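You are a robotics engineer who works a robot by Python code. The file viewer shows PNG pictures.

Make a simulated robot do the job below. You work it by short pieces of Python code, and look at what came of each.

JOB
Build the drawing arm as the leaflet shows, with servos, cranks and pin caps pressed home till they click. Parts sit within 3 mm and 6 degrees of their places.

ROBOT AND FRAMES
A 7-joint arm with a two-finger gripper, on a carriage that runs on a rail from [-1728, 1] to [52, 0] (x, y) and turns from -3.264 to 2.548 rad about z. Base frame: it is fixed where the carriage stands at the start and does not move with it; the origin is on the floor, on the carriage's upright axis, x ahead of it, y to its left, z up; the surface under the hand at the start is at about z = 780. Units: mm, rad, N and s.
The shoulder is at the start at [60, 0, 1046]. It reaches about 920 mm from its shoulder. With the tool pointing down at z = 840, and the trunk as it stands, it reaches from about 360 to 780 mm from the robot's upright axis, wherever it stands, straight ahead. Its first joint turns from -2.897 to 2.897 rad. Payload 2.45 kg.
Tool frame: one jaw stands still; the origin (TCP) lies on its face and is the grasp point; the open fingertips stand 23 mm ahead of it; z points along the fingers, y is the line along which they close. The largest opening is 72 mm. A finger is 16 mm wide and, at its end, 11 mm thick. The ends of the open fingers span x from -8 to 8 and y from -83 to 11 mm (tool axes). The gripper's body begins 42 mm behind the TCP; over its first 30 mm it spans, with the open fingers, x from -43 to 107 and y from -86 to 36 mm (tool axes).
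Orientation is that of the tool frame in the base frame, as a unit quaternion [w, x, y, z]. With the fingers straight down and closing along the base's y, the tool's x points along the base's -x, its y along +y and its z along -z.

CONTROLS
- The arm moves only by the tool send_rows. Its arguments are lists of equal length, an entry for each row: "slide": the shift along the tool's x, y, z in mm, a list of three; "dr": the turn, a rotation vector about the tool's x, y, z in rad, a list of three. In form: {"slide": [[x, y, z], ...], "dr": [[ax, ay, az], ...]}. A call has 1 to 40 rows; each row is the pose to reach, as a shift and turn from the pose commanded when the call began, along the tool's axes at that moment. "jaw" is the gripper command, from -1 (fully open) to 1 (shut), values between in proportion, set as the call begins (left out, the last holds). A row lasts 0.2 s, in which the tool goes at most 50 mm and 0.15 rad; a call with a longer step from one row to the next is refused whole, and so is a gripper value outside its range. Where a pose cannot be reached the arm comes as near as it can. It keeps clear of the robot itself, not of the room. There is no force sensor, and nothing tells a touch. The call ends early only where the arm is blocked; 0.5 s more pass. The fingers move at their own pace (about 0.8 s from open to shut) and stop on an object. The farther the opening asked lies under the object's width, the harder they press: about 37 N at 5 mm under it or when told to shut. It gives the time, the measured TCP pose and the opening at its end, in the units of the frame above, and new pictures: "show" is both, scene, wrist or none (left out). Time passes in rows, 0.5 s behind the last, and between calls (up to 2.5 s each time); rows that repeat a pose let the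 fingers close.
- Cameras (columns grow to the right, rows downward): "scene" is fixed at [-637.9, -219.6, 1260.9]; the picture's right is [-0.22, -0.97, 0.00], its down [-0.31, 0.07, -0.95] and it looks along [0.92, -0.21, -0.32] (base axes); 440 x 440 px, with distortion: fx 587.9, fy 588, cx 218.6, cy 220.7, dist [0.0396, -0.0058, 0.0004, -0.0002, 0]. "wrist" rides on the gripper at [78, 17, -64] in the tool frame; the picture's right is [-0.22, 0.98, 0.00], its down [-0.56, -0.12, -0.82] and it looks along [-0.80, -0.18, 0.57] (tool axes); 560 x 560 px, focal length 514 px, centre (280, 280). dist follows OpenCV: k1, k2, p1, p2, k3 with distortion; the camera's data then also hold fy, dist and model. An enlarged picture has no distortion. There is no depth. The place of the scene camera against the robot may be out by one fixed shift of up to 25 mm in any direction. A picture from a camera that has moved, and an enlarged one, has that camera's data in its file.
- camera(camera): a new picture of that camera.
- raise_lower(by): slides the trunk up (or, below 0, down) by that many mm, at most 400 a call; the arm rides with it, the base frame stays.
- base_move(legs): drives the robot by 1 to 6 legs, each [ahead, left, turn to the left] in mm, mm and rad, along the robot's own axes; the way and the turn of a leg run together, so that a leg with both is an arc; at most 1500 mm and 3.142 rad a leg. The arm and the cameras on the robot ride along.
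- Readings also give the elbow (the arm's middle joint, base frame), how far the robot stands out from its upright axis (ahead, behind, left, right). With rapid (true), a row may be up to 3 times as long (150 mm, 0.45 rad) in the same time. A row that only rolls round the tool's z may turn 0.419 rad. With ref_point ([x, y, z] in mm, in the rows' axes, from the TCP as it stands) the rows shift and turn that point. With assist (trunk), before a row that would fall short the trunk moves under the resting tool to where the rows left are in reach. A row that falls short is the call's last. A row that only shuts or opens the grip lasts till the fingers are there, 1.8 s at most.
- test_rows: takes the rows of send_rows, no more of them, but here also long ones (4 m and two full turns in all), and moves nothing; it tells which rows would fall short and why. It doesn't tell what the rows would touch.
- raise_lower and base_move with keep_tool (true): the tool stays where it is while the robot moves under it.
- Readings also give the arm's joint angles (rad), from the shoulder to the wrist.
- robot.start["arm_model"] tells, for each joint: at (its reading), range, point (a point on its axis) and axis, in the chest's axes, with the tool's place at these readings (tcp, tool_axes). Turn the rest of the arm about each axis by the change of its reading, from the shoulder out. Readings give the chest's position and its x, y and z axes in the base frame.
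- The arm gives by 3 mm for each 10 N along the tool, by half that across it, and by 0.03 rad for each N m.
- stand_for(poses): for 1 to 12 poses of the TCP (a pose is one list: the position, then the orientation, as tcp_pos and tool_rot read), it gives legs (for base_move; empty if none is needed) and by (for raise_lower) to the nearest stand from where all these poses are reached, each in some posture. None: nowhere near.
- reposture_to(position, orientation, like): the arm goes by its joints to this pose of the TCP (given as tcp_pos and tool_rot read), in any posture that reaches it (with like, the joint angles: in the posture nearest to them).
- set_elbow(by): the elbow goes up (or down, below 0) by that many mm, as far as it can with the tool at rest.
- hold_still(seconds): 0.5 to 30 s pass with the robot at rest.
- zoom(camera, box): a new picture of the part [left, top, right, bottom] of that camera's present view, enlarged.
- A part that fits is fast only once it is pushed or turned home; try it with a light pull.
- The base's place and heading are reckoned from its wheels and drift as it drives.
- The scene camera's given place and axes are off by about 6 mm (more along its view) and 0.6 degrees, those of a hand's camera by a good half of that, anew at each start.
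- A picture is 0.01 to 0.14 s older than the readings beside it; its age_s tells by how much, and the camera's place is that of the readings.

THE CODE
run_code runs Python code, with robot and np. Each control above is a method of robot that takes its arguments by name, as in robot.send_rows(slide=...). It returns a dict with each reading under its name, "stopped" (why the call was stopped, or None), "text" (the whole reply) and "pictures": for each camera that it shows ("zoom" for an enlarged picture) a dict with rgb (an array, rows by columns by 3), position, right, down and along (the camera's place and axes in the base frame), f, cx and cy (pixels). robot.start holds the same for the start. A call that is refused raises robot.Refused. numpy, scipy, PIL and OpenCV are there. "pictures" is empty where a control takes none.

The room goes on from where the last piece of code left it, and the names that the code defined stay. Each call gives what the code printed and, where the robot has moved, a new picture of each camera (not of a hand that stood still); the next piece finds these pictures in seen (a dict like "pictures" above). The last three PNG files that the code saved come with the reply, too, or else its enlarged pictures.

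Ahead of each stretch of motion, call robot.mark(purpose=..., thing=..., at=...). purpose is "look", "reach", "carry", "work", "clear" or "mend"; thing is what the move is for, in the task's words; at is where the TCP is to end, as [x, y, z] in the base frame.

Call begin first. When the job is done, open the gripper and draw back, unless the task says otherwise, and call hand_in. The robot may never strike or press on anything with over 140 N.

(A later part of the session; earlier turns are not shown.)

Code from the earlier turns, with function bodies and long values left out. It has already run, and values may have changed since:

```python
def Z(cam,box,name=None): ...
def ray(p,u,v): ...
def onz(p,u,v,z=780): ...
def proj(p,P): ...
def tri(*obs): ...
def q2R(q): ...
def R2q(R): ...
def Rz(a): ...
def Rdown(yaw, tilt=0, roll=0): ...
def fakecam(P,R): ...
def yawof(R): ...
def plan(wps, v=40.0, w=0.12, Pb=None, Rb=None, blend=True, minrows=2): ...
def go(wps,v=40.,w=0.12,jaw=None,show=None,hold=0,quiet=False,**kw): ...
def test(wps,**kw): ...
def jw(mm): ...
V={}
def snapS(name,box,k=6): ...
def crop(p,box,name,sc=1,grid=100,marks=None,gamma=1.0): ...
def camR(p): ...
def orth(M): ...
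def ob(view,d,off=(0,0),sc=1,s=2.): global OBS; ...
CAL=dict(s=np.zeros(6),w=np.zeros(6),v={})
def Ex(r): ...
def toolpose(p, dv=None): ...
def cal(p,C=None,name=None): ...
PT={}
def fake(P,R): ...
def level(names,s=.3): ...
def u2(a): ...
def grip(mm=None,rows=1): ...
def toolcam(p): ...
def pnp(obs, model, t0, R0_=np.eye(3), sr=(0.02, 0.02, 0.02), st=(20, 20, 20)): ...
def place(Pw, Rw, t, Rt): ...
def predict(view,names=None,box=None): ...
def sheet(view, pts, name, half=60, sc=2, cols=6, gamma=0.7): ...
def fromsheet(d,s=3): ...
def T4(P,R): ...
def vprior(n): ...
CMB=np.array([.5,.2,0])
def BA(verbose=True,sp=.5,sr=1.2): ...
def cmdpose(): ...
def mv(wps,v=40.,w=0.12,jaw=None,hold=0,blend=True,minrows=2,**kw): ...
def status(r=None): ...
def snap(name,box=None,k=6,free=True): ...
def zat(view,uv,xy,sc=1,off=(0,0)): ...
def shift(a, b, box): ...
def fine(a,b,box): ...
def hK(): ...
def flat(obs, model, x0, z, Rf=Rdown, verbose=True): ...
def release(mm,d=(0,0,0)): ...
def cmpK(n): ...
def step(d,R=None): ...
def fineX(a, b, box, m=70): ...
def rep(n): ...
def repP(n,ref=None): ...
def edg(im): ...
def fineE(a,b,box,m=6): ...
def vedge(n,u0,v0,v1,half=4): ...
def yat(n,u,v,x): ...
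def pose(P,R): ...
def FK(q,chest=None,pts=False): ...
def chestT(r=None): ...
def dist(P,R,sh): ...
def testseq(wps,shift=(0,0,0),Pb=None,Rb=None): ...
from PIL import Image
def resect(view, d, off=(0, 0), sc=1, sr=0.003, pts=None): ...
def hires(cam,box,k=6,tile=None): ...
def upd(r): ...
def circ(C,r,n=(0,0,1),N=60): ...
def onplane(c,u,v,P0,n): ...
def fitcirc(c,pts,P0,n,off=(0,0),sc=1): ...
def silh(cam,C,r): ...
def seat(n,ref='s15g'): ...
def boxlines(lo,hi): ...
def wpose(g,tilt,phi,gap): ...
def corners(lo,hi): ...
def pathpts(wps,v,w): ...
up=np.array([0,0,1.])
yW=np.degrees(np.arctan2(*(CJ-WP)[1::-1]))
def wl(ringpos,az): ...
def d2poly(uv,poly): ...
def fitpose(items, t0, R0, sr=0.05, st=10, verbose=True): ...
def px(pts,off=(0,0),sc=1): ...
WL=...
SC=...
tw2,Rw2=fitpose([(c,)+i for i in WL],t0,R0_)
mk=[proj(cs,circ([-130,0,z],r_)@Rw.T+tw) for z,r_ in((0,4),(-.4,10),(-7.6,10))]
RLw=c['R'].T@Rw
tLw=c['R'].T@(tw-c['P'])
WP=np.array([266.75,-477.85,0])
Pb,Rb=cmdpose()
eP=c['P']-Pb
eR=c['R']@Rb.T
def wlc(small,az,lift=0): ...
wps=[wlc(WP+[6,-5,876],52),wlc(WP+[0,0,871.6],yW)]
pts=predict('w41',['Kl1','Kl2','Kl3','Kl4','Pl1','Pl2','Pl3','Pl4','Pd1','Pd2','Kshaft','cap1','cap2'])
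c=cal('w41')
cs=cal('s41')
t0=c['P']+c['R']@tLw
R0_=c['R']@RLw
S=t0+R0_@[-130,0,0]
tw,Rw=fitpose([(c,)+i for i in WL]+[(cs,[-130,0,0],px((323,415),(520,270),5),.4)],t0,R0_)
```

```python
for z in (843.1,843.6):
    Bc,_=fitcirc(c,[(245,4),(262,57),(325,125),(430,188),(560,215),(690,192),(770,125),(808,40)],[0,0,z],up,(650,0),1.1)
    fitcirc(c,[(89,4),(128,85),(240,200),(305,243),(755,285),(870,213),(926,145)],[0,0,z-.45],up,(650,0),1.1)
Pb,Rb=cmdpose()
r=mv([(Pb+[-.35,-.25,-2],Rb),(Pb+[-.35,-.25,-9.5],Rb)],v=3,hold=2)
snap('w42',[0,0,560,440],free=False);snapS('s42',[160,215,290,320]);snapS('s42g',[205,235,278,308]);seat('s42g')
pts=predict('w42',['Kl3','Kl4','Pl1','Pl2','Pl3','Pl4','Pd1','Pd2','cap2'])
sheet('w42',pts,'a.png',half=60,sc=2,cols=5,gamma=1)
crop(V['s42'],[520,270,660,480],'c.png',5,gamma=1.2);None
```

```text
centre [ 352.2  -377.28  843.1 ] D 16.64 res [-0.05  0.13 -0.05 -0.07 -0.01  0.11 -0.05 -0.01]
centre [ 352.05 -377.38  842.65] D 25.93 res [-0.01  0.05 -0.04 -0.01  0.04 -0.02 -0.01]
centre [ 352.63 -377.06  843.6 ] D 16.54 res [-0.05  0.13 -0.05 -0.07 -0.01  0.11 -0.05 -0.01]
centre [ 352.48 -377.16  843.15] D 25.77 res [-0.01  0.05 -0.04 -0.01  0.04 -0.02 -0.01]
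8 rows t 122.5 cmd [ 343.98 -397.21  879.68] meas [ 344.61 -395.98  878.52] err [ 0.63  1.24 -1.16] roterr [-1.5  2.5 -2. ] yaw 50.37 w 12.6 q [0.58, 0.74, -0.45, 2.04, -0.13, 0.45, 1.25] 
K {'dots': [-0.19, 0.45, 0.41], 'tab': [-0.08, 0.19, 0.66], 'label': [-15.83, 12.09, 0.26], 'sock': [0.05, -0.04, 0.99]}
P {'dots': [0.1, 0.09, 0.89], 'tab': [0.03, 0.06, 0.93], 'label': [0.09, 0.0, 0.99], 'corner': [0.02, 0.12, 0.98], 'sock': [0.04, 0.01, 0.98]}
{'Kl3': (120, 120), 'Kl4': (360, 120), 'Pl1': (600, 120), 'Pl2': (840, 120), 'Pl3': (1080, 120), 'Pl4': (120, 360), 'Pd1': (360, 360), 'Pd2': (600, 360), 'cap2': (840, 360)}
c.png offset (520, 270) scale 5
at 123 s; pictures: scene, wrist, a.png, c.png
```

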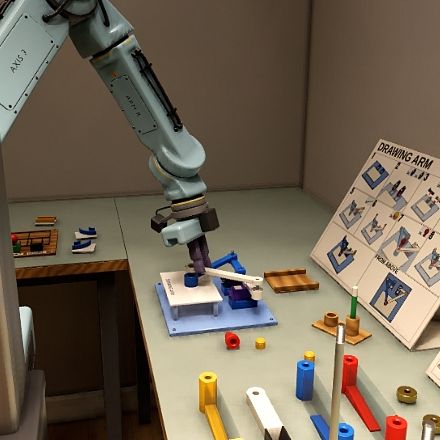

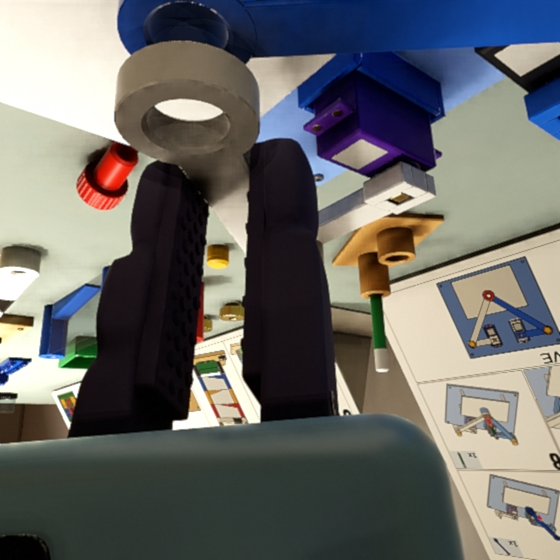

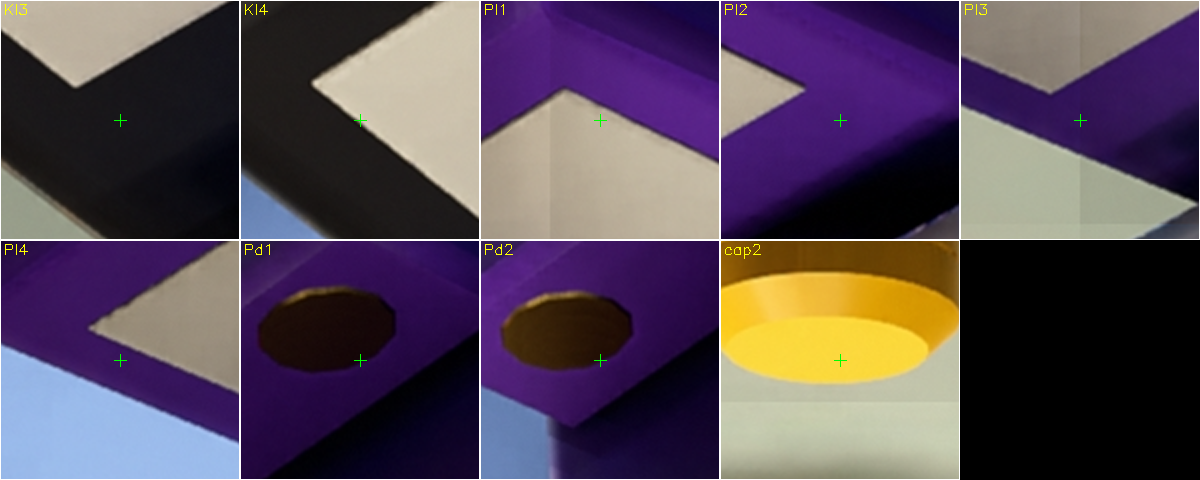

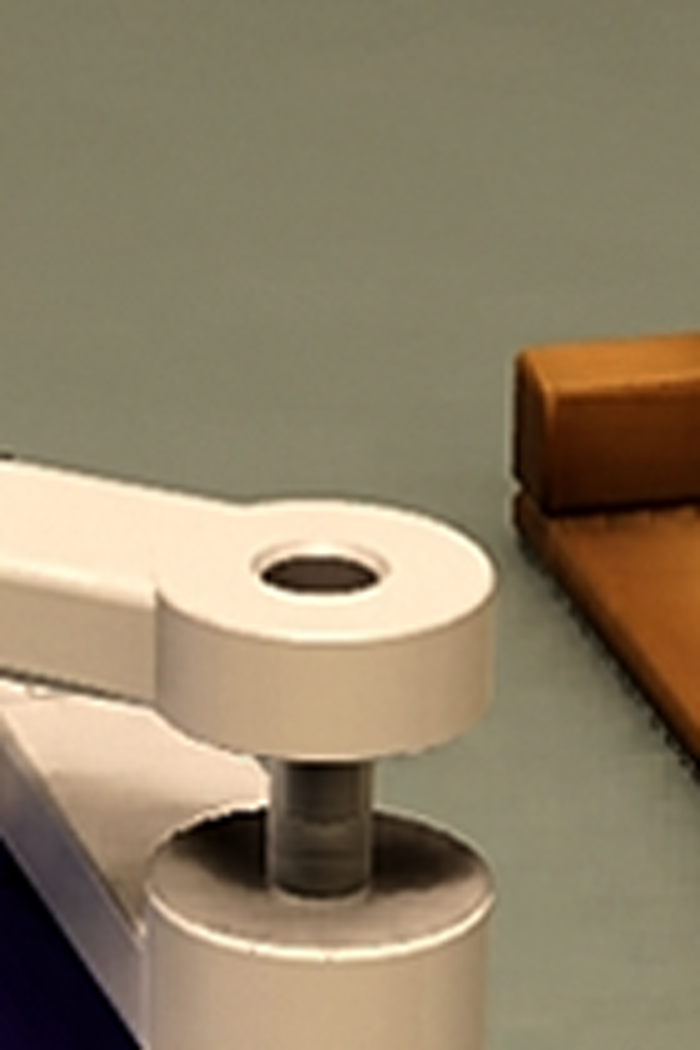

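```python
fromsheet({'Kl3':(75,88),'Kl4':(311,83),'Pl1':(564,88),'Pl2':(806,90),'Pl3':(1050,94),'Pl4':(88,328),'Pd1':(327,329),'Pd2':(567,331),'cap2':(827,350)})
BA(False)
c=cal('w42');cs=cal('s42');print(c['P'],V['w42']['cmd'][:3,3]+CMB,CAL['v']['w42']-vprior('w42'))
t0=c['P']+c['R']@tLw;R0_=c['R']@RLw
tw,Rw=fitpose([(c,)+i for i in WL]+[(cs,[-130,0,0],px((320,569),(520,270),5),.4)],t0,R0_,verbose=False)
print('ring',tw,'small',tw+Rw@[-130,0,0],'az',yawof(Rw),'normal',Rw[:,2]*1e3)
crop(V['w42'],[650,0,1650,1000],'b.png',1,gamma=.8);None
```

```text
cost 88.3 n 478 scene [11.03 16.82  9.13 14.47  1.49 -3.21] wrist [0.27 4.5  0.37 3.97 8.17 3.83] sd [0.17 0.16 0.22 0.8  0.89 0.86]
  big w0 papNR [0.57 1.55]
[ 345.04 -396.61  879.39] [ 343.98 -397.21  879.68] [ 0.43 -0.63  0.87 -0.27 -0.03  0.09]
ring [ 350.98 -378.48  861.87] small [ 266.75 -477.49  862.65] az 49.61462793950895 normal [  5.7    3.05 999.98]
b.png offset (650, 0) scale 1
at 123 s; pictures: b.png
```

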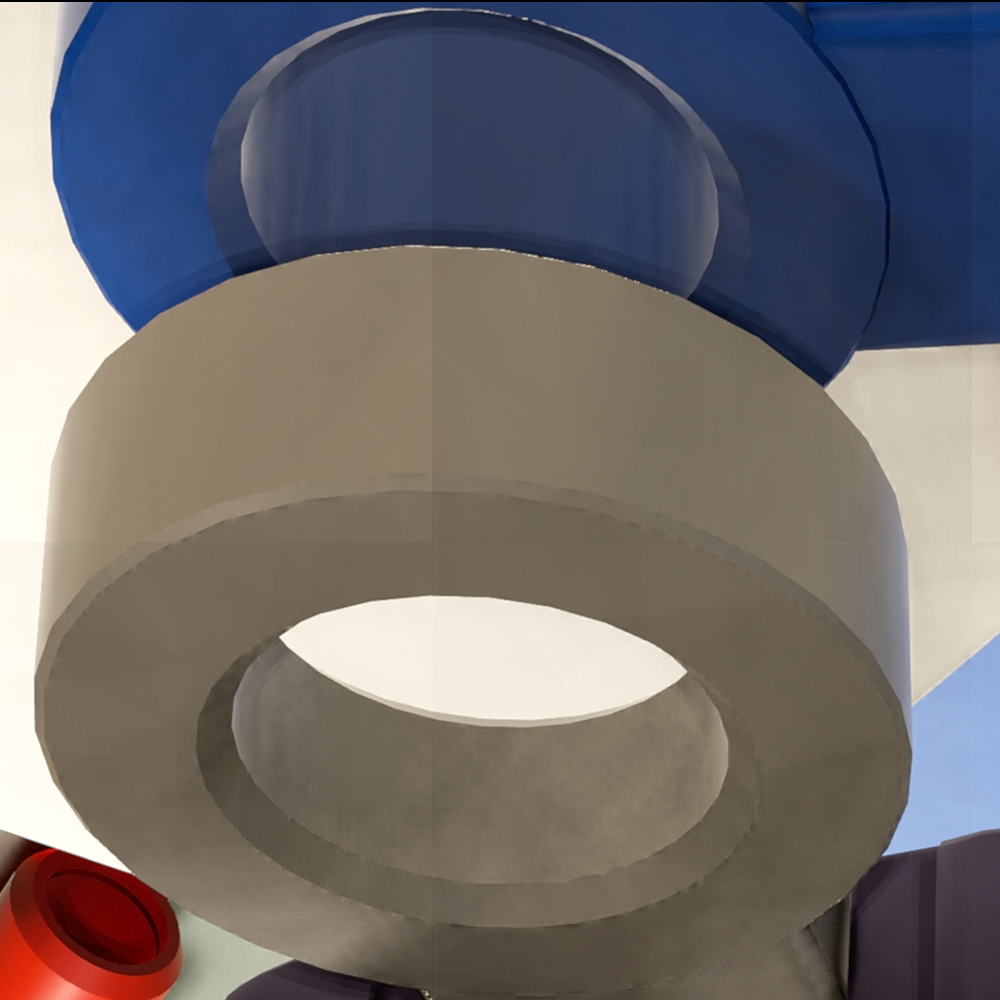

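```python
Pb,Rb=cmdpose()
r=mv([(Pb+[0,-.1,-10.1],Rb)],v=4,hold=2)
snapS('s43g',[205,235,278,308]);seat('s43g')
robot.mark(purpose='clear',thing='white link',at=[float(x) for x in Pb+[0,0,25]])
r=release(28,Rb[:,1]*1.2)
snap('w44',[0,0,560,440]);snapS('s44g',[205,235,278,308]);seat('s44g');snapS('s44',[160,225,290,320])
crop(V['w44'],[0,0,3360,2640],'a.png',.35,gamma=.8);crop(V['s44'],[0,0,780,570],'b.png',1.5,gamma=.8);None
```

```text
7 rows t 124.0 cmd [ 343.98 -397.31  869.58] meas [ 344.2  -396.61  869.76] err [0.22 0.7  0.18] roterr [-1.7  2.1 -2.6] yaw 50.33 w 12.6 q [0.59, 0.76, -0.44, 2.04, -0.12, 0.43, 1.26] 
K {'dots': [-20.0, 9.86, 0.35], 'tab': [-6.85, 9.27, 0.34], 'label': [0.09, 0.03, 0.73], 'sock': [0.04, -0.03, 0.99]}
P {'dots': [0.12, 0.15, 0.79], 'tab': [0.01, 0.05, 0.85], 'label': [-0.0, 0.03, 0.84], 'corner': [-0.27, 0.53, 0.76], 'sock': [0.02, 0.03, 0.98]}
t 124.6 cmd [ 344.89 -398.09  869.53] meas [ 345.88 -397.35  869.68] err [0.99 0.74 0.15] roterr [-0.3  0.9 -2.2] yaw 50.35 w 27.5 q [0.59, 0.76, -0.44, 2.03, -0.12, 0.43, 1.26] 
K {'dots': [-20.0, 13.13, 0.37], 'tab': [-8.54, 13.02, 0.32], 'label': [0.15, -0.05, 0.87], 'sock': [0.03, -0.03, 0.99]}
P {'dots': [0.11, 0.13, 0.79], 'tab': [-0.0, 0.05, 0.84], 'label': [-0.0, 0.21, 0.53], 'corner': [0.11, -0.53, 0.62], 'sock': [0.02, 0.03, 0.97]}
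a.png offset (0, 0) scale 0.35
b.png offset (0, 0) scale 1.5
at 125 s; pictures: scene, wrist, a.png, b.png
```

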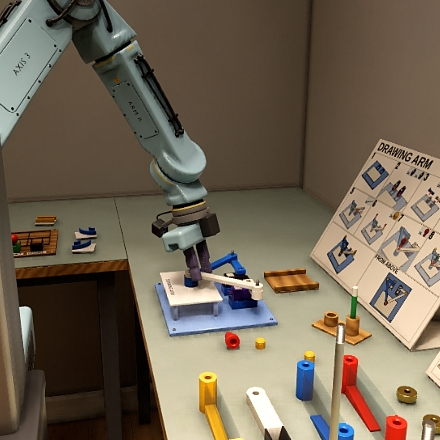

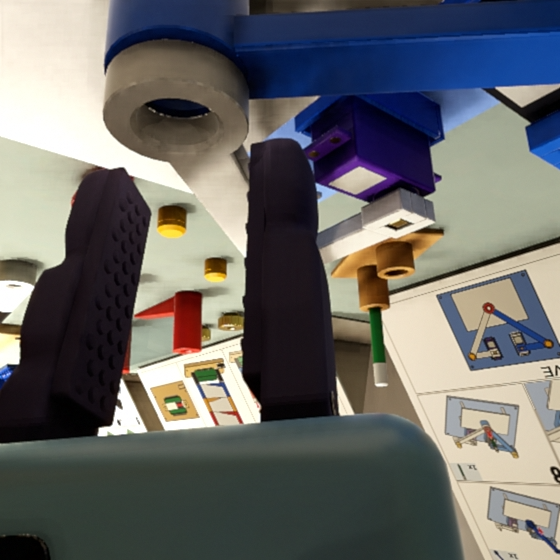

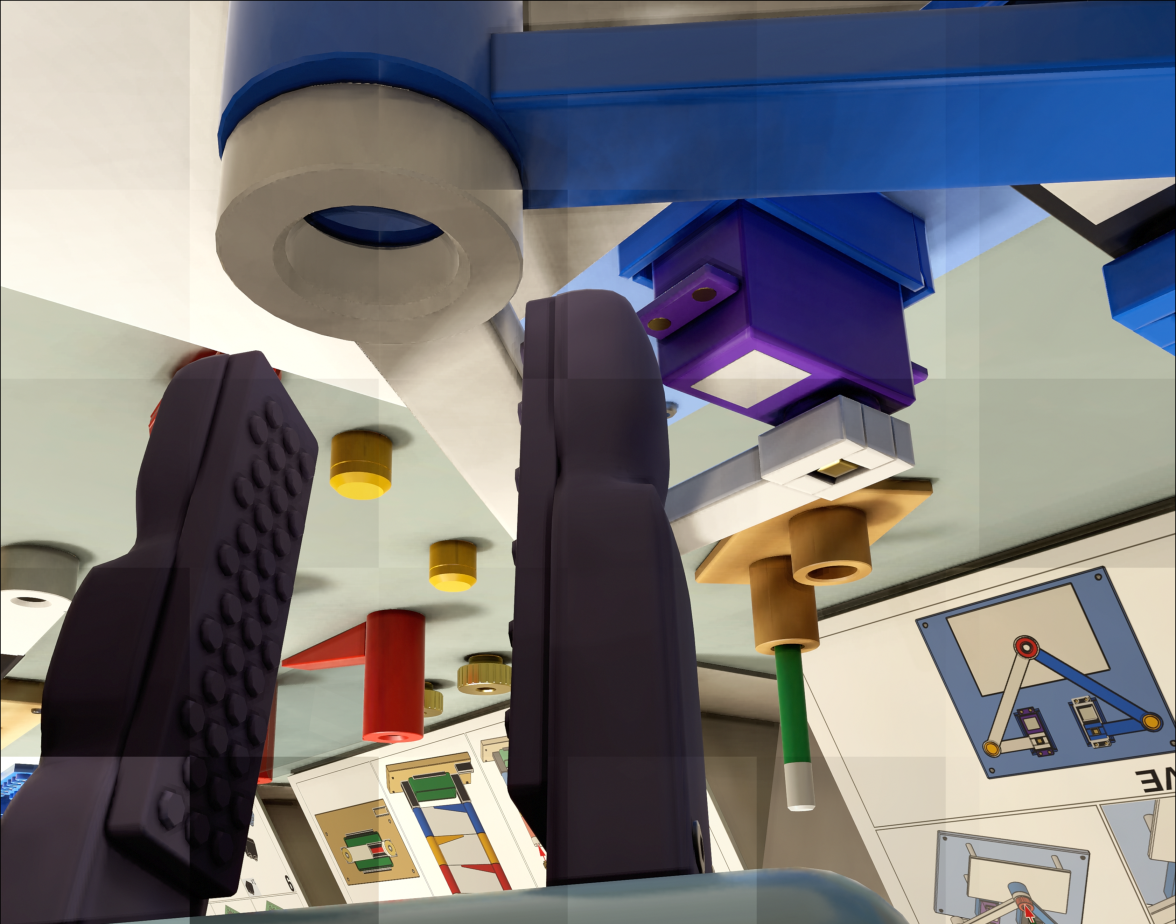

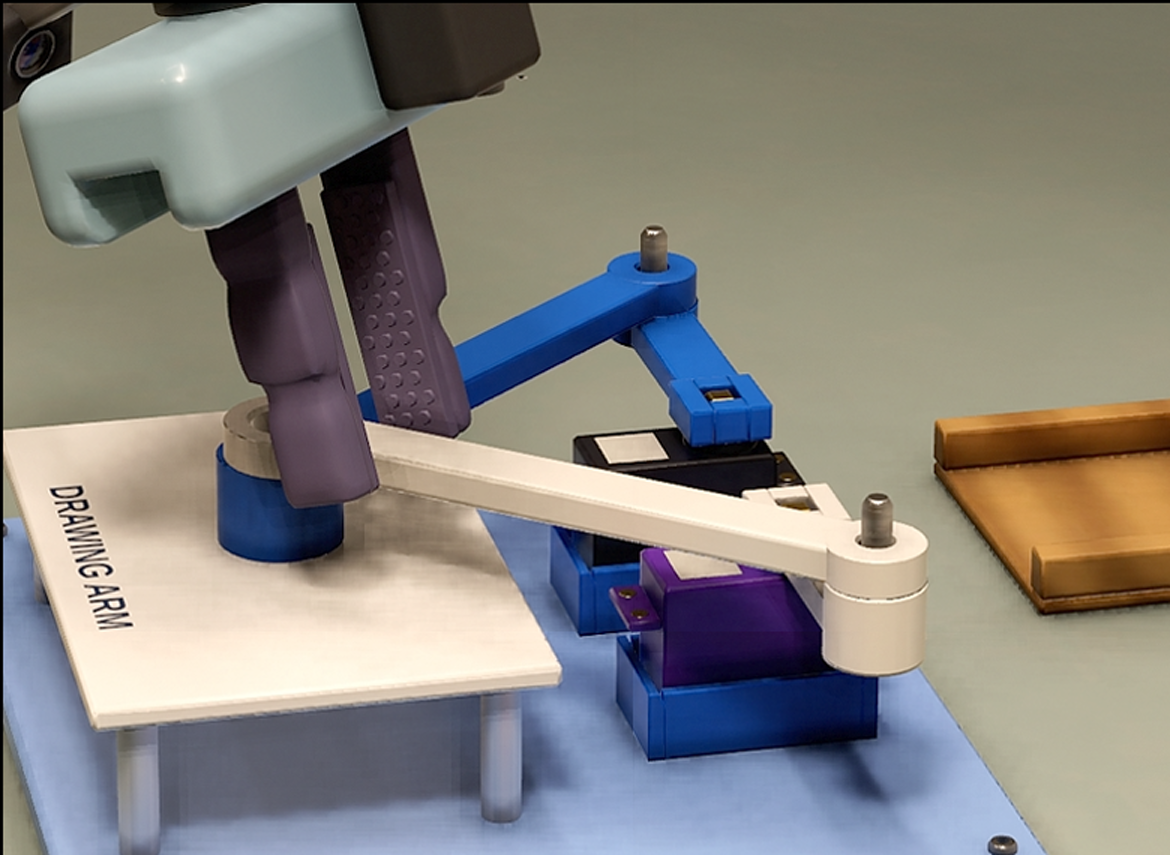

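```python
cs=cal('s44')
mk=[proj(cs,circ([266.7,-477.8,z],r_)) for z,r_ in((851.1,4),(850.7,10),(843.1,10))]
crop(V['s44'],[530,310,640,460],'c.png',7,gamma=1.2,marks=mk)
yc=58;Rc=Rdown(yc);cap1=PT['cap1'].copy()
Pc=np.array([cap1[0],cap1[1],807.])+9.2*Rc[:,1]
Pb,Rb=cmdpose()
wps=[(Pb+[2.5,3,16],Rb),(np.array([290,-423,886.]),Rdown(54,-9)),(np.array([215,-455,860.]),Rdown(57,-1)),(Pc+[0,0,22],Rc)]
test(wps,Pb=Pb,Rb=Rb,v=25)
robot.mark(purpose='reach',thing='first yellow pin cap',at=[float(x) for x in Pc])
r=mv(wps,v=24,w=.1,hold=1)
snap('w45',[0,0,560,440]);snapS('s45',[160,225,330,370]);snapS('s45g',[205,235,278,308]);seat('s45g')
crop(V['w45'],[0,0,3360,2640],'a.png',.35,gamma=.8);crop(V['s45'],[0,0,1020,870],'b.png',1.15,gamma=.8);None
```

```text
c.png offset (530, 310) scale 7
12 every row is in reach
13 rows t 127.5 cmd [ 190.63 -464.17  829.  ] meas [ 191.07 -463.65  829.93] err [0.44 0.52 0.93] roterr [ 0.8  1.7 -2. ] yaw 57.89 w 27.5 q [1.41, 0.81, 0.01, 1.97, -0.13, 0.42, 0.65] 
K {'dots': [-18.6, 13.04, 0.41], 'tab': [-4.26, 13.87, 0.33], 'label': [0.18, -0.07, 0.86], 'sock': [0.04, -0.03, 0.98]}
P {'dots': [0.1, 0.1, 0.84], 'tab': [0.02, 0.05, 0.86], 'label': [0.0, 0.22, 0.52], 'corner': [-0.01, -0.48, 0.63], 'sock': [0.01, 0.03, 0.92]}
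a.png offset (0, 0) scale 0.35
b.png offset (0, 0) scale 1.15
at 128 s; pictures: scene, wrist, c.png, a.png, b.png
```

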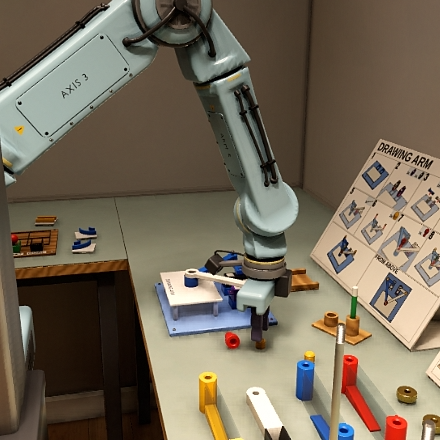

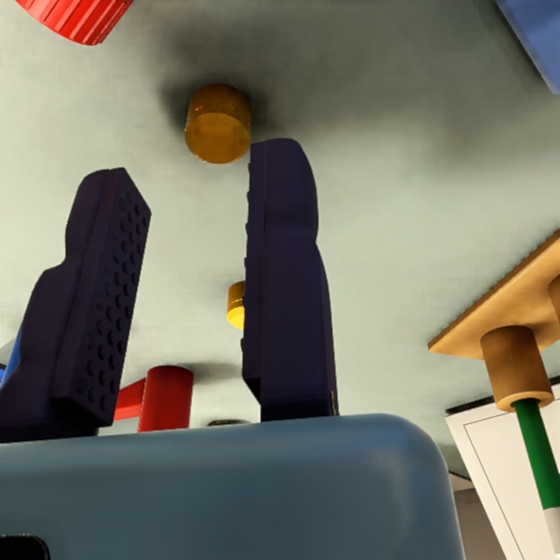

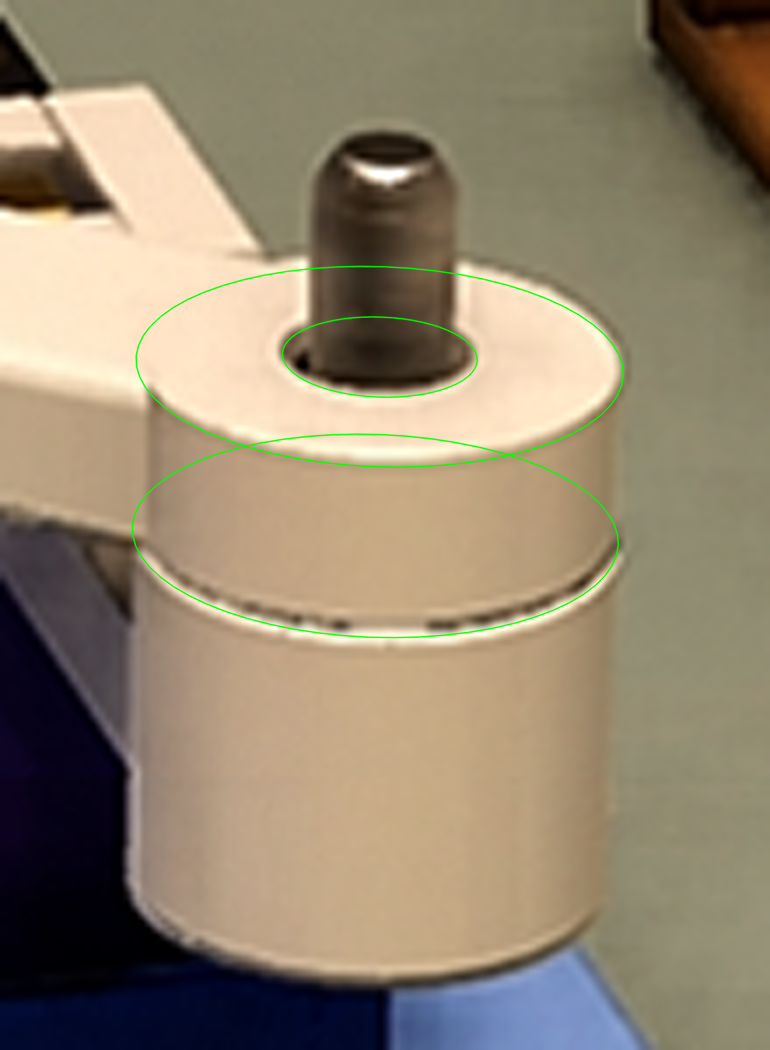

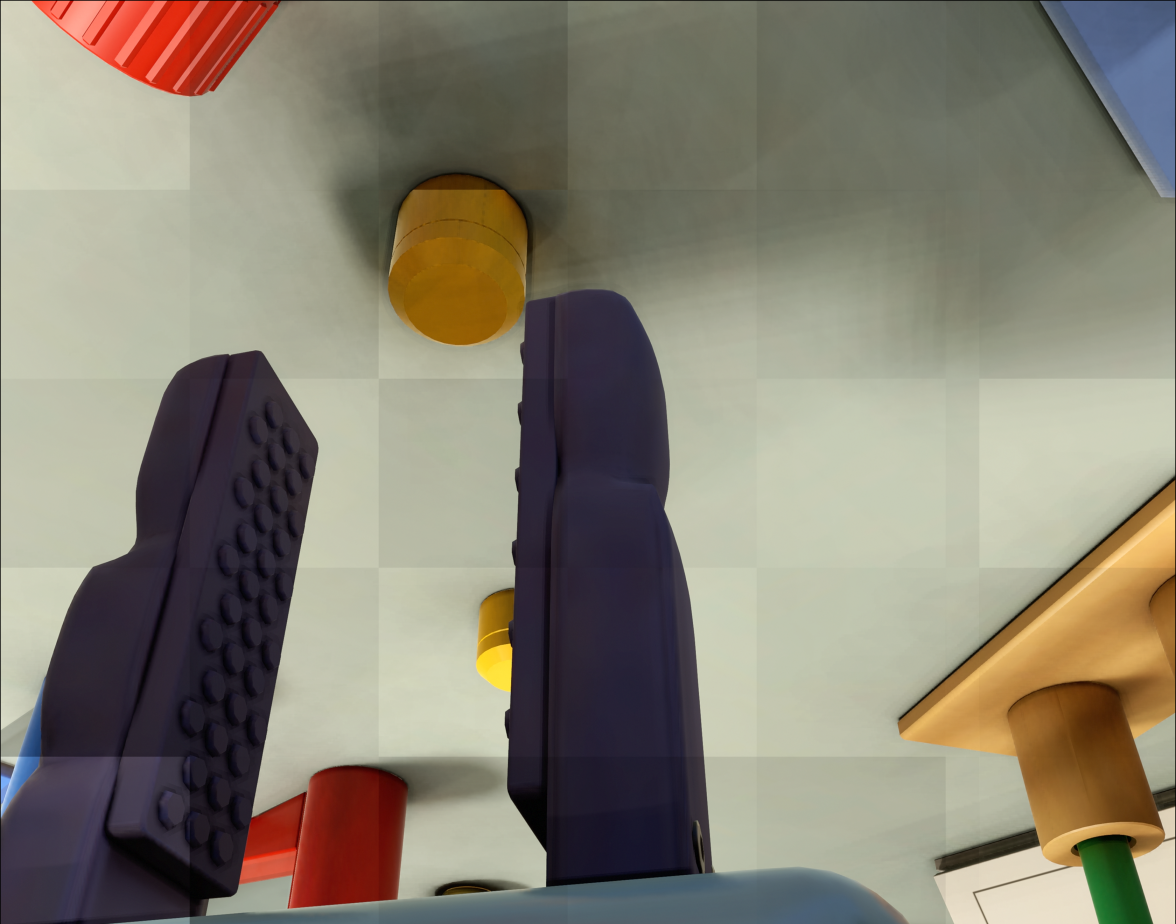

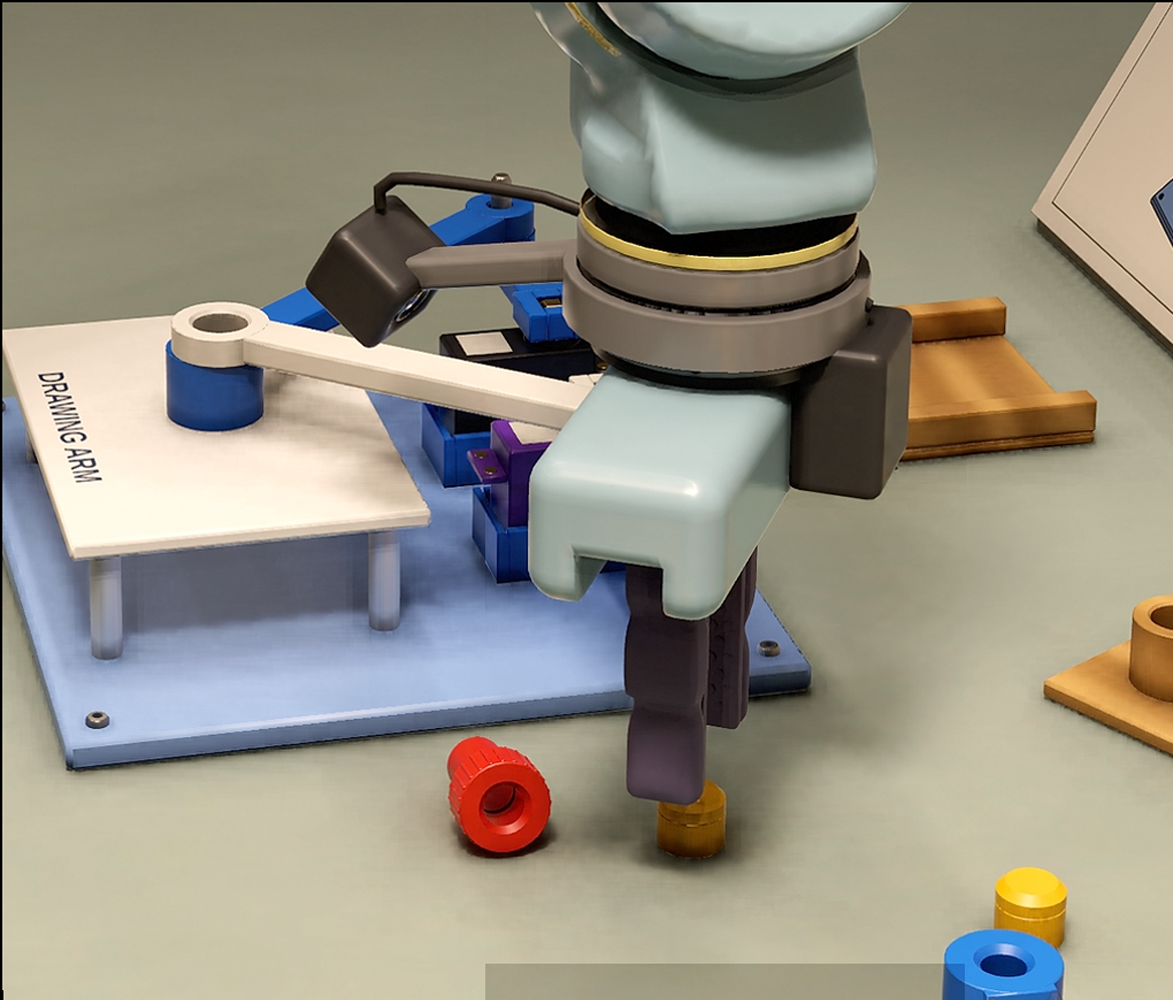

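```python
c=cal('w45');cp=PT['cap1']
mk=[proj(c,circ([cp[0],cp[1],z],r_)) for z,r_ in((794.3,6),(792.3,8),(780.3,8))]
crop(V['w45'],[1050,440,1570,1040],'a.png',1.8,gamma=.7,marks=mk);print(c['P'])
```

```text
a.png offset (1050, 440) scale 1.8
[ 190.92 -463.82  829.62]
at 128 s; pictures: a.png
```

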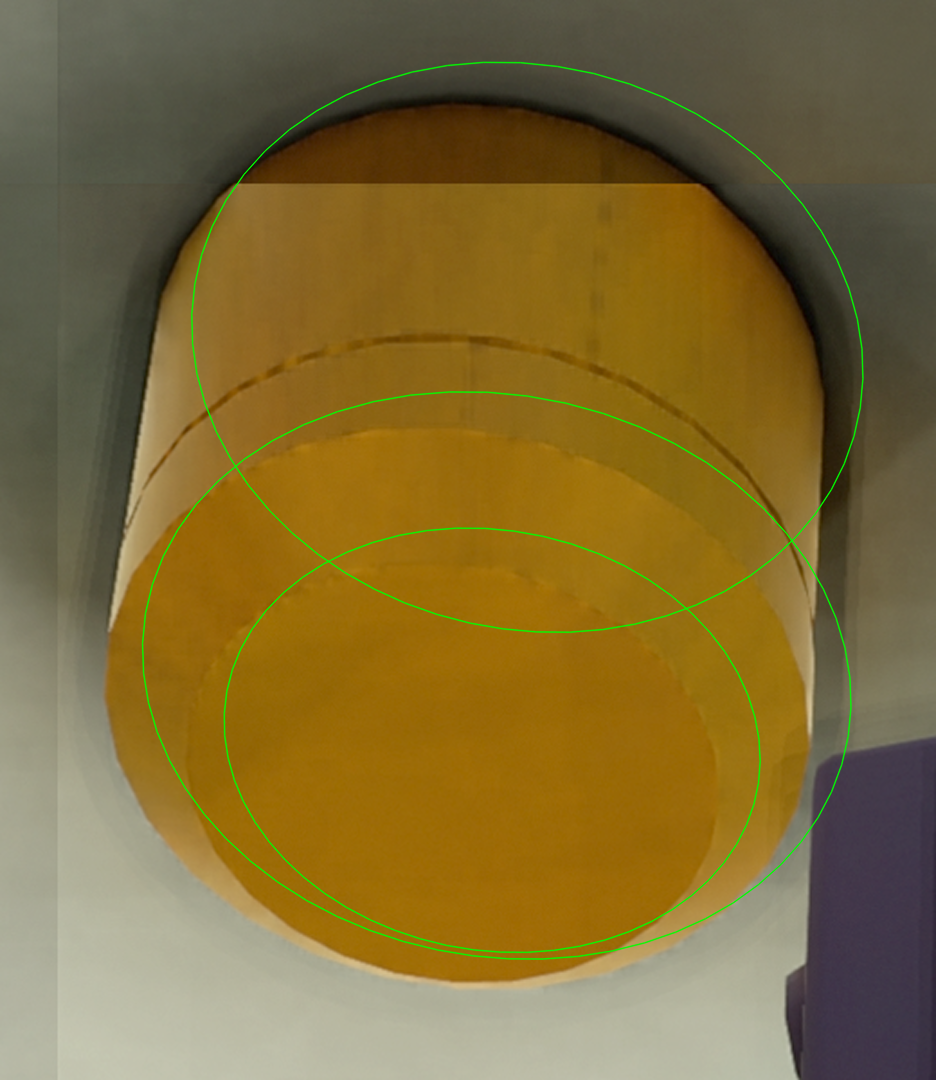

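```python
Ct,_=fitcirc(c,[(187,745),(260,600),(430,563),(590,605),(717,790),(650,930),(470,983),(280,915)],[0,0,794.3],up,(1050,440),1.8)
fitcirc(c,[(106,680),(200,495),(430,428),(640,487),(807,730),(150,820)],[0,0,792.3],up,(1050,440),1.8)
Pb,Rb=cmdpose();Pc=np.array([Ct[0],Ct[1],807.])+9.0*Rc[:,1]
r=mv([(Pb+(Pc-c['P']),Rb)],v=10,hold=1)
snap('w46',[100,60,340,260])
r=grip()
snap('w47',[100,60,340,260],free=False)
a=crop(V['w46'],[200,200,1100,1000],None,.65,gamma=.7);b=crop(V['w47'],[200,200,1100,1000],None,.65,gamma=.7);Image.fromarray(np.hstack([a,b])).save('a.png')
```

```text
centre [ 181.5  -459.22  794.3 ] D 12.03 res [-0.07  0.19 -0.06 -0.06 -0.04  0.08  0.05 -0.1 ]
centre [ 181.48 -459.21  792.3 ] D 15.91 res [-0.03  0.05  0.   -0.05  0.03 -0.  ]
5 rows t 128.7 cmd [ 188.84 -464.34  806.38] meas [ 188.38 -464.19  806.4 ] err [-0.45  0.15  0.03] roterr [ 0.1  1.7 -1.5] yaw 57.92 w 27.5 q [1.41, 0.86, 0.01, 1.96, -0.12, 0.37, 0.66] 
t 129.5 cmd [ 188.84 -464.34  806.38] meas [ 188.28 -464.08  806.4 ] err [-0.56  0.25  0.03] roterr [ 0.1  1.8 -1.5] yaw 57.91 w 14.5 q [1.41, 0.86, 0.01, 1.96, -0.12, 0.37, 0.66] 
None offset (200, 200) scale 0.65
None offset (200, 200) scale 0.65
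at 130 s; pictures: scene, wrist, a.png
```

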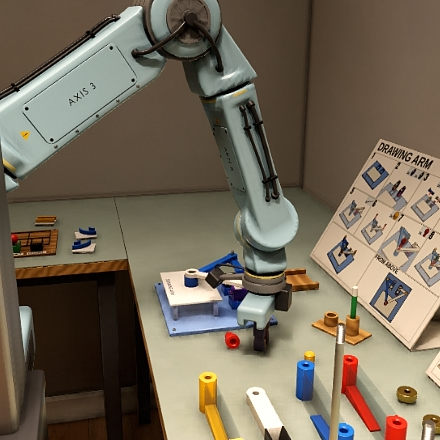

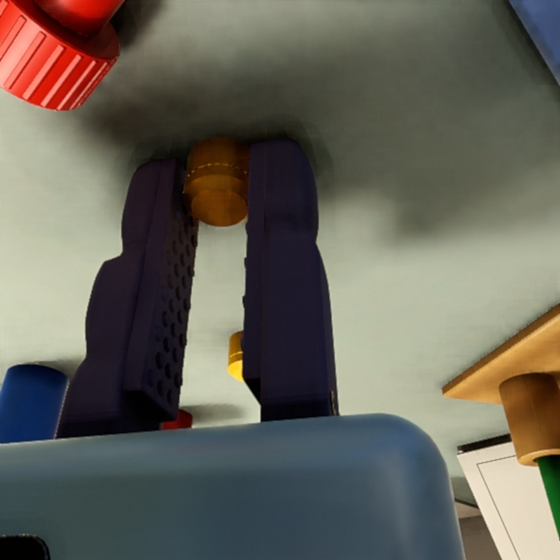

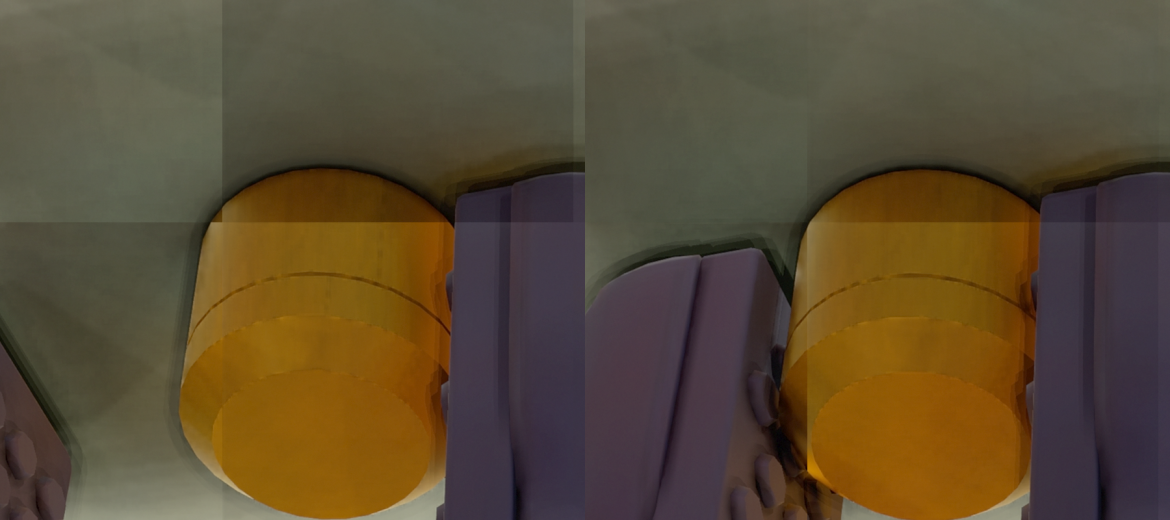

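```python
ct=toolcam('w47');c=cal('w47')
def capfit(view,items,t0):
    return fitpose([(toolcam(view),)+i for i in items],np.array(t0,float),np.diag([1.,-1,-1]),sr=.01,st=2)
o=(200,200);sc=.65
def q(pts): return px([(u-585,v) for u,v in pts],o,sc)
CAPI=[(circ([0,0,0],6),q([(814,430),(850,385),(912,372),(980,390),(1029,455),(990,507),(930,520),(850,495)]),2),
      (circ([0,0,-2],7.97),q([(790,375),(840,330),(912,316),(980,332),(1025,365)]),2),
      (circ([0,0,-13.7],7.97),q([(815,210),(860,180),(925,169),(985,180),(1035,210)]),2)]
tC,RC=capfit('w47',CAPI,[0,-7.3,12.1]);print('cap top world',c['P']+c['R']@tC)
Pb,Rb=cmdpose()
Pq=WP+[0,0,860.6+14+7]-Rb@tC-[.8,0,0]
wps=[(Pb+[3,-.5,35],Rb),(np.array([225,-472,888.]),Rb),(Pq,Rb)]
for P,R in pathpts(wps,22,.12): print(P,end=' ')
robot.mark(purpose='carry',thing='first yellow pin cap',at=[float(x) for x in Pq-[0,0,16]])
```

```text
t [ 0.32 -7.84 12.61] rot deg [-0.34 -1.04 -0.09] sd [0.23 0.09 0.26] [0.36 0.29 0.57] 
res/s [-1.6  0.3  0.3 -1.   0.1  0.6  0.6 -1.7 -2.2  0.8  1.8 -0.9 -6.   2.   0.6  0.   0.1 -0.1]
cap top world [ 181.78 -459.66  793.8 ]
[ 188.9  -464.34  810.94] [ 189.68 -464.47  824.22] [ 192.48 -464.95  844.63] [ 201.79 -466.93  865.96] [ 216.69 -470.19  883.42] [ 233.1  -473.75  890.09] [ 253.52 -478.18  893.3 ] [ 267.53 -481.22  894.15] [ 272.43 -482.28  894.21]
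at 130 s; pictures: none, as the robot has not moved
```

```python
r=mv(wps,v=22,hold=1)
snap('w48',[0,0,560,440]);snapS('s48',[205,235,290,320])
crop(V['w48'],[0,0,3360,2640],'a.png',.35,gamma=.8);crop(V['s48'],[200,100,420,400],'b.png',3.5,gamma=.9)
c=cal('w48');ct=toolcam('w48')
mk=[proj(ct,circ([0,0,z],r_)@RC.T+tC) for z,r_ in((0,6),(-2,8),(-13.7,8))]+[proj(c,circ([266.7,-477.8,z],r_)) for z,r_ in((851.3,4),(850.9,10),(843.5,10))]
crop(V['w48'],[950,350,1700,1400],'c.png',1,gamma=.8,marks=mk);None
```

```text
10 rows t 131.6 cmd [ 272.43 -482.28  894.21] meas [ 272.28 -481.89  894.9 ] err [-0.14  0.39  0.69] roterr [-0.4  2.8 -2.1] yaw 57.88 w 14.5 q [1.23, 0.73, -0.02, 1.83, -0.15, 0.68, 0.69] 
a.png offset (0, 0) scale 0.35
b.png offset (200, 100) scale 3.5
c.png offset (950, 350) scale 1
at 132 s; pictures: scene, wrist, a.png, b.png, c.png
```

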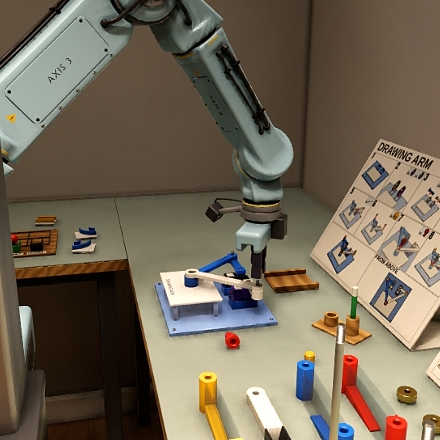

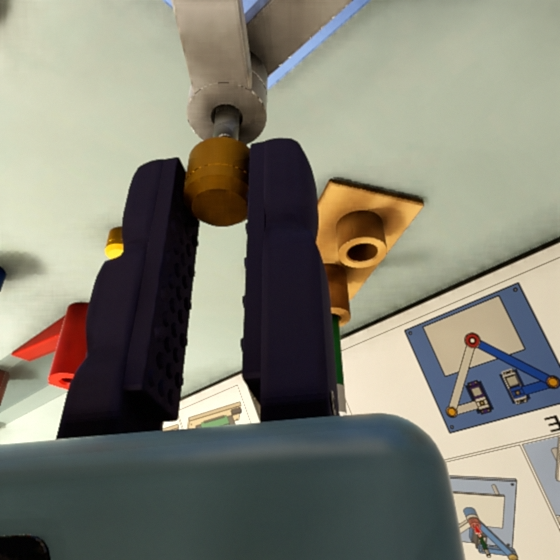

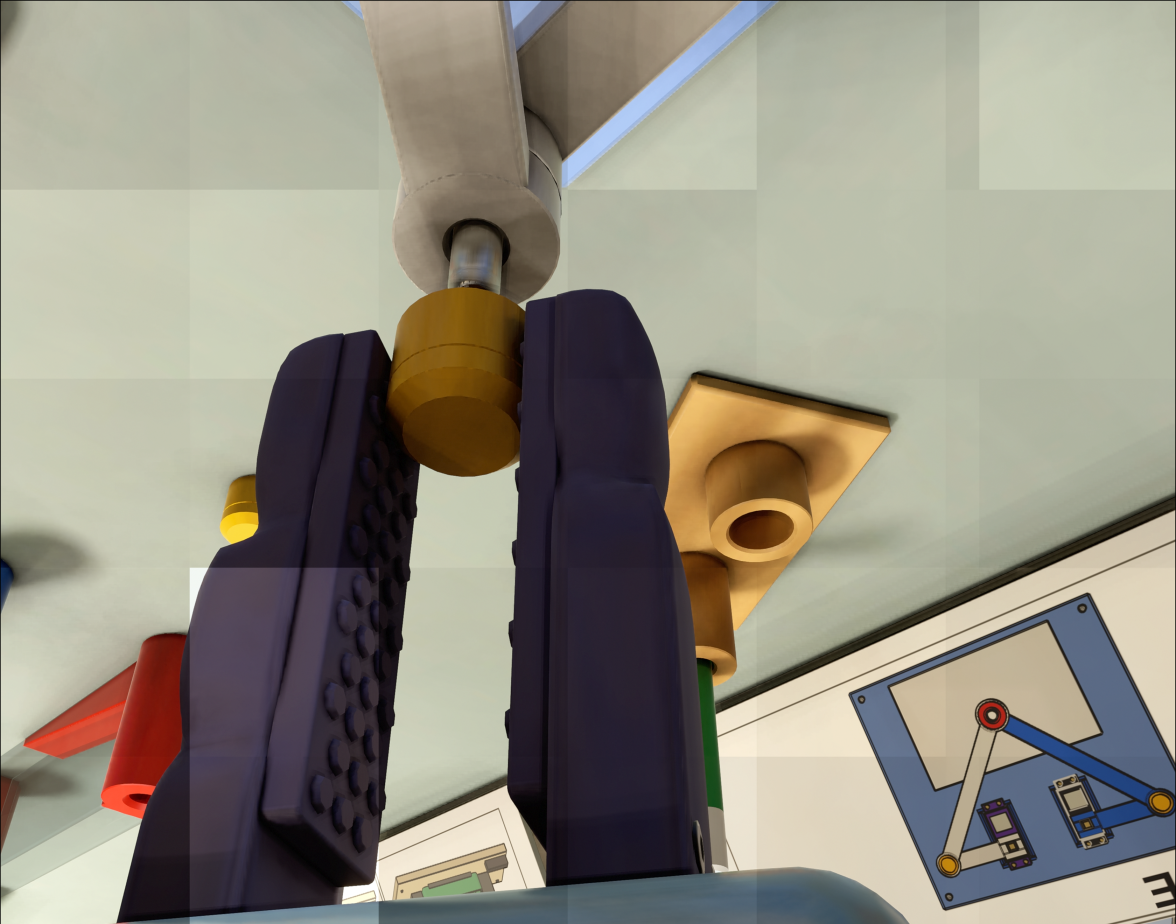

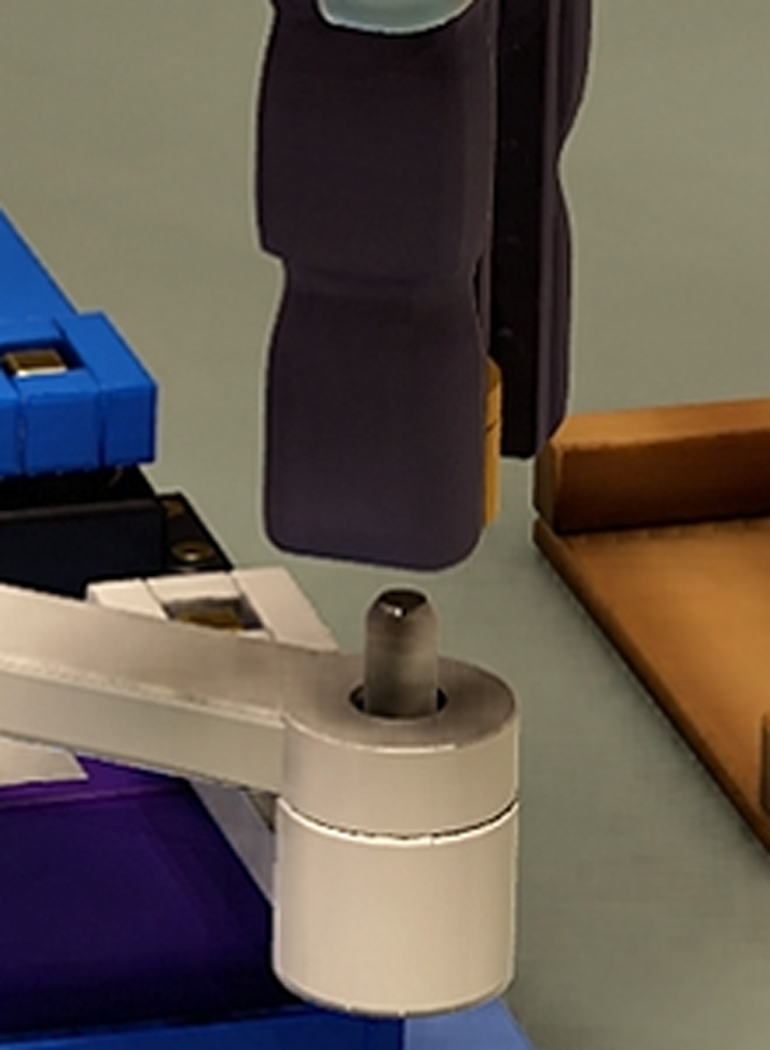

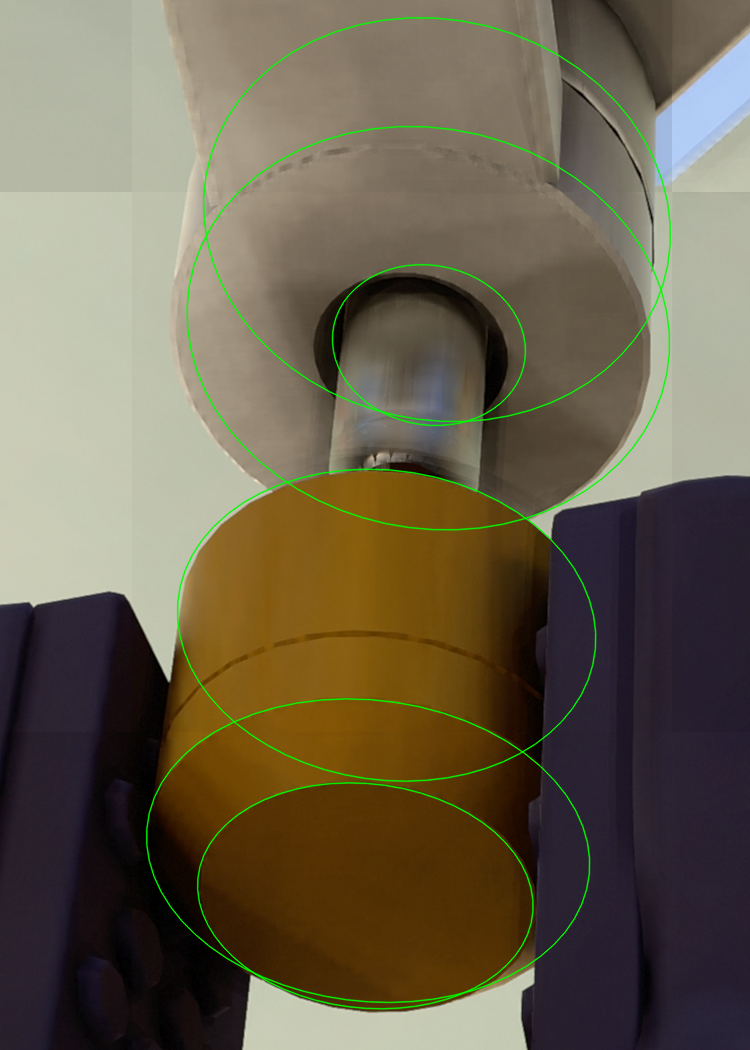

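```python
o=(950,350)
DI=[(circ([0,0,-.4],9.97),px([(171,330),(200,420),(260,482),(560,500),(620,440),(650,350),(620,250),(545,183)],o),2),(circ([0,0,0],4),px([(314,345),(340,295),(410,272),(480,298),(508,360)],o),2)]
tD,RD=fitpose([(c,)+i for i in DI],np.array([266.7,-477.8,851.3]),np.eye(3),sr=.004,st=.8)
cs=cal('s48')
print('cap top',c['P']+c['R']@tC,'cap bottom',c['P']+c['R']@(tC+RC@[0,0,-14]),'tool',c['P'],c['R'][2]*1e3)
for tt in ([0.32,-7.84,12.61],[.83,-7.68,12.1],[1.5,-7.47,11.45]):
    X=c['P']+c['R']@np.array(tt)-[0,0,6]+([266.7,-477.8,851.3]-tD)
    print(tt,X,[(np.array(u)-[200,100])*3.5 for u in silh(cs,X,8)])
print([(np.array(u)-[200,100])*3.5 for u in silh(cs,np.array([266.7,-477.8,856]),3)])
crop(V['s48'],[290,190,370,310],'b.png',9,gamma=.9);None
```

```text
t [ 265.87 -477.52  851.25] rot deg [0.1  0.04 0.  ] sd [0.2  0.16 0.33] [0.23 0.22 0.23] 
res/s [-0.2  0.6  0.4 -0.2 -1.5  0.1  0.7 -1.5  0.3 -0.6  0.1  1.2  0.5]
cap top [ 265.83 -477.59  882.07] cap bottom [ 266.   -477.43  868.07] tool [ 272.33 -482.02  894.67] [   -1.8     -1.59 -1000.  ]
[0.32, -7.84, 12.61] [ 266.66 -477.88  876.12] [array([310.26, 418.88]), array([506.45, 425.13])]
[0.83, -7.68, 12.1] [ 267.06 -477.53  876.63] [array([304.92, 411.6 ]), array([501.08, 417.8 ])]
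[1.5, -7.47, 11.45] [ 267.6  -477.07  877.28] [array([297.89, 402.27]), array([494.01, 408.41])]
[array([364.82, 647.  ]), array([437.93, 649.41])]
b.png offset (290, 190) scale 9
at 132 s; pictures: b.png
```

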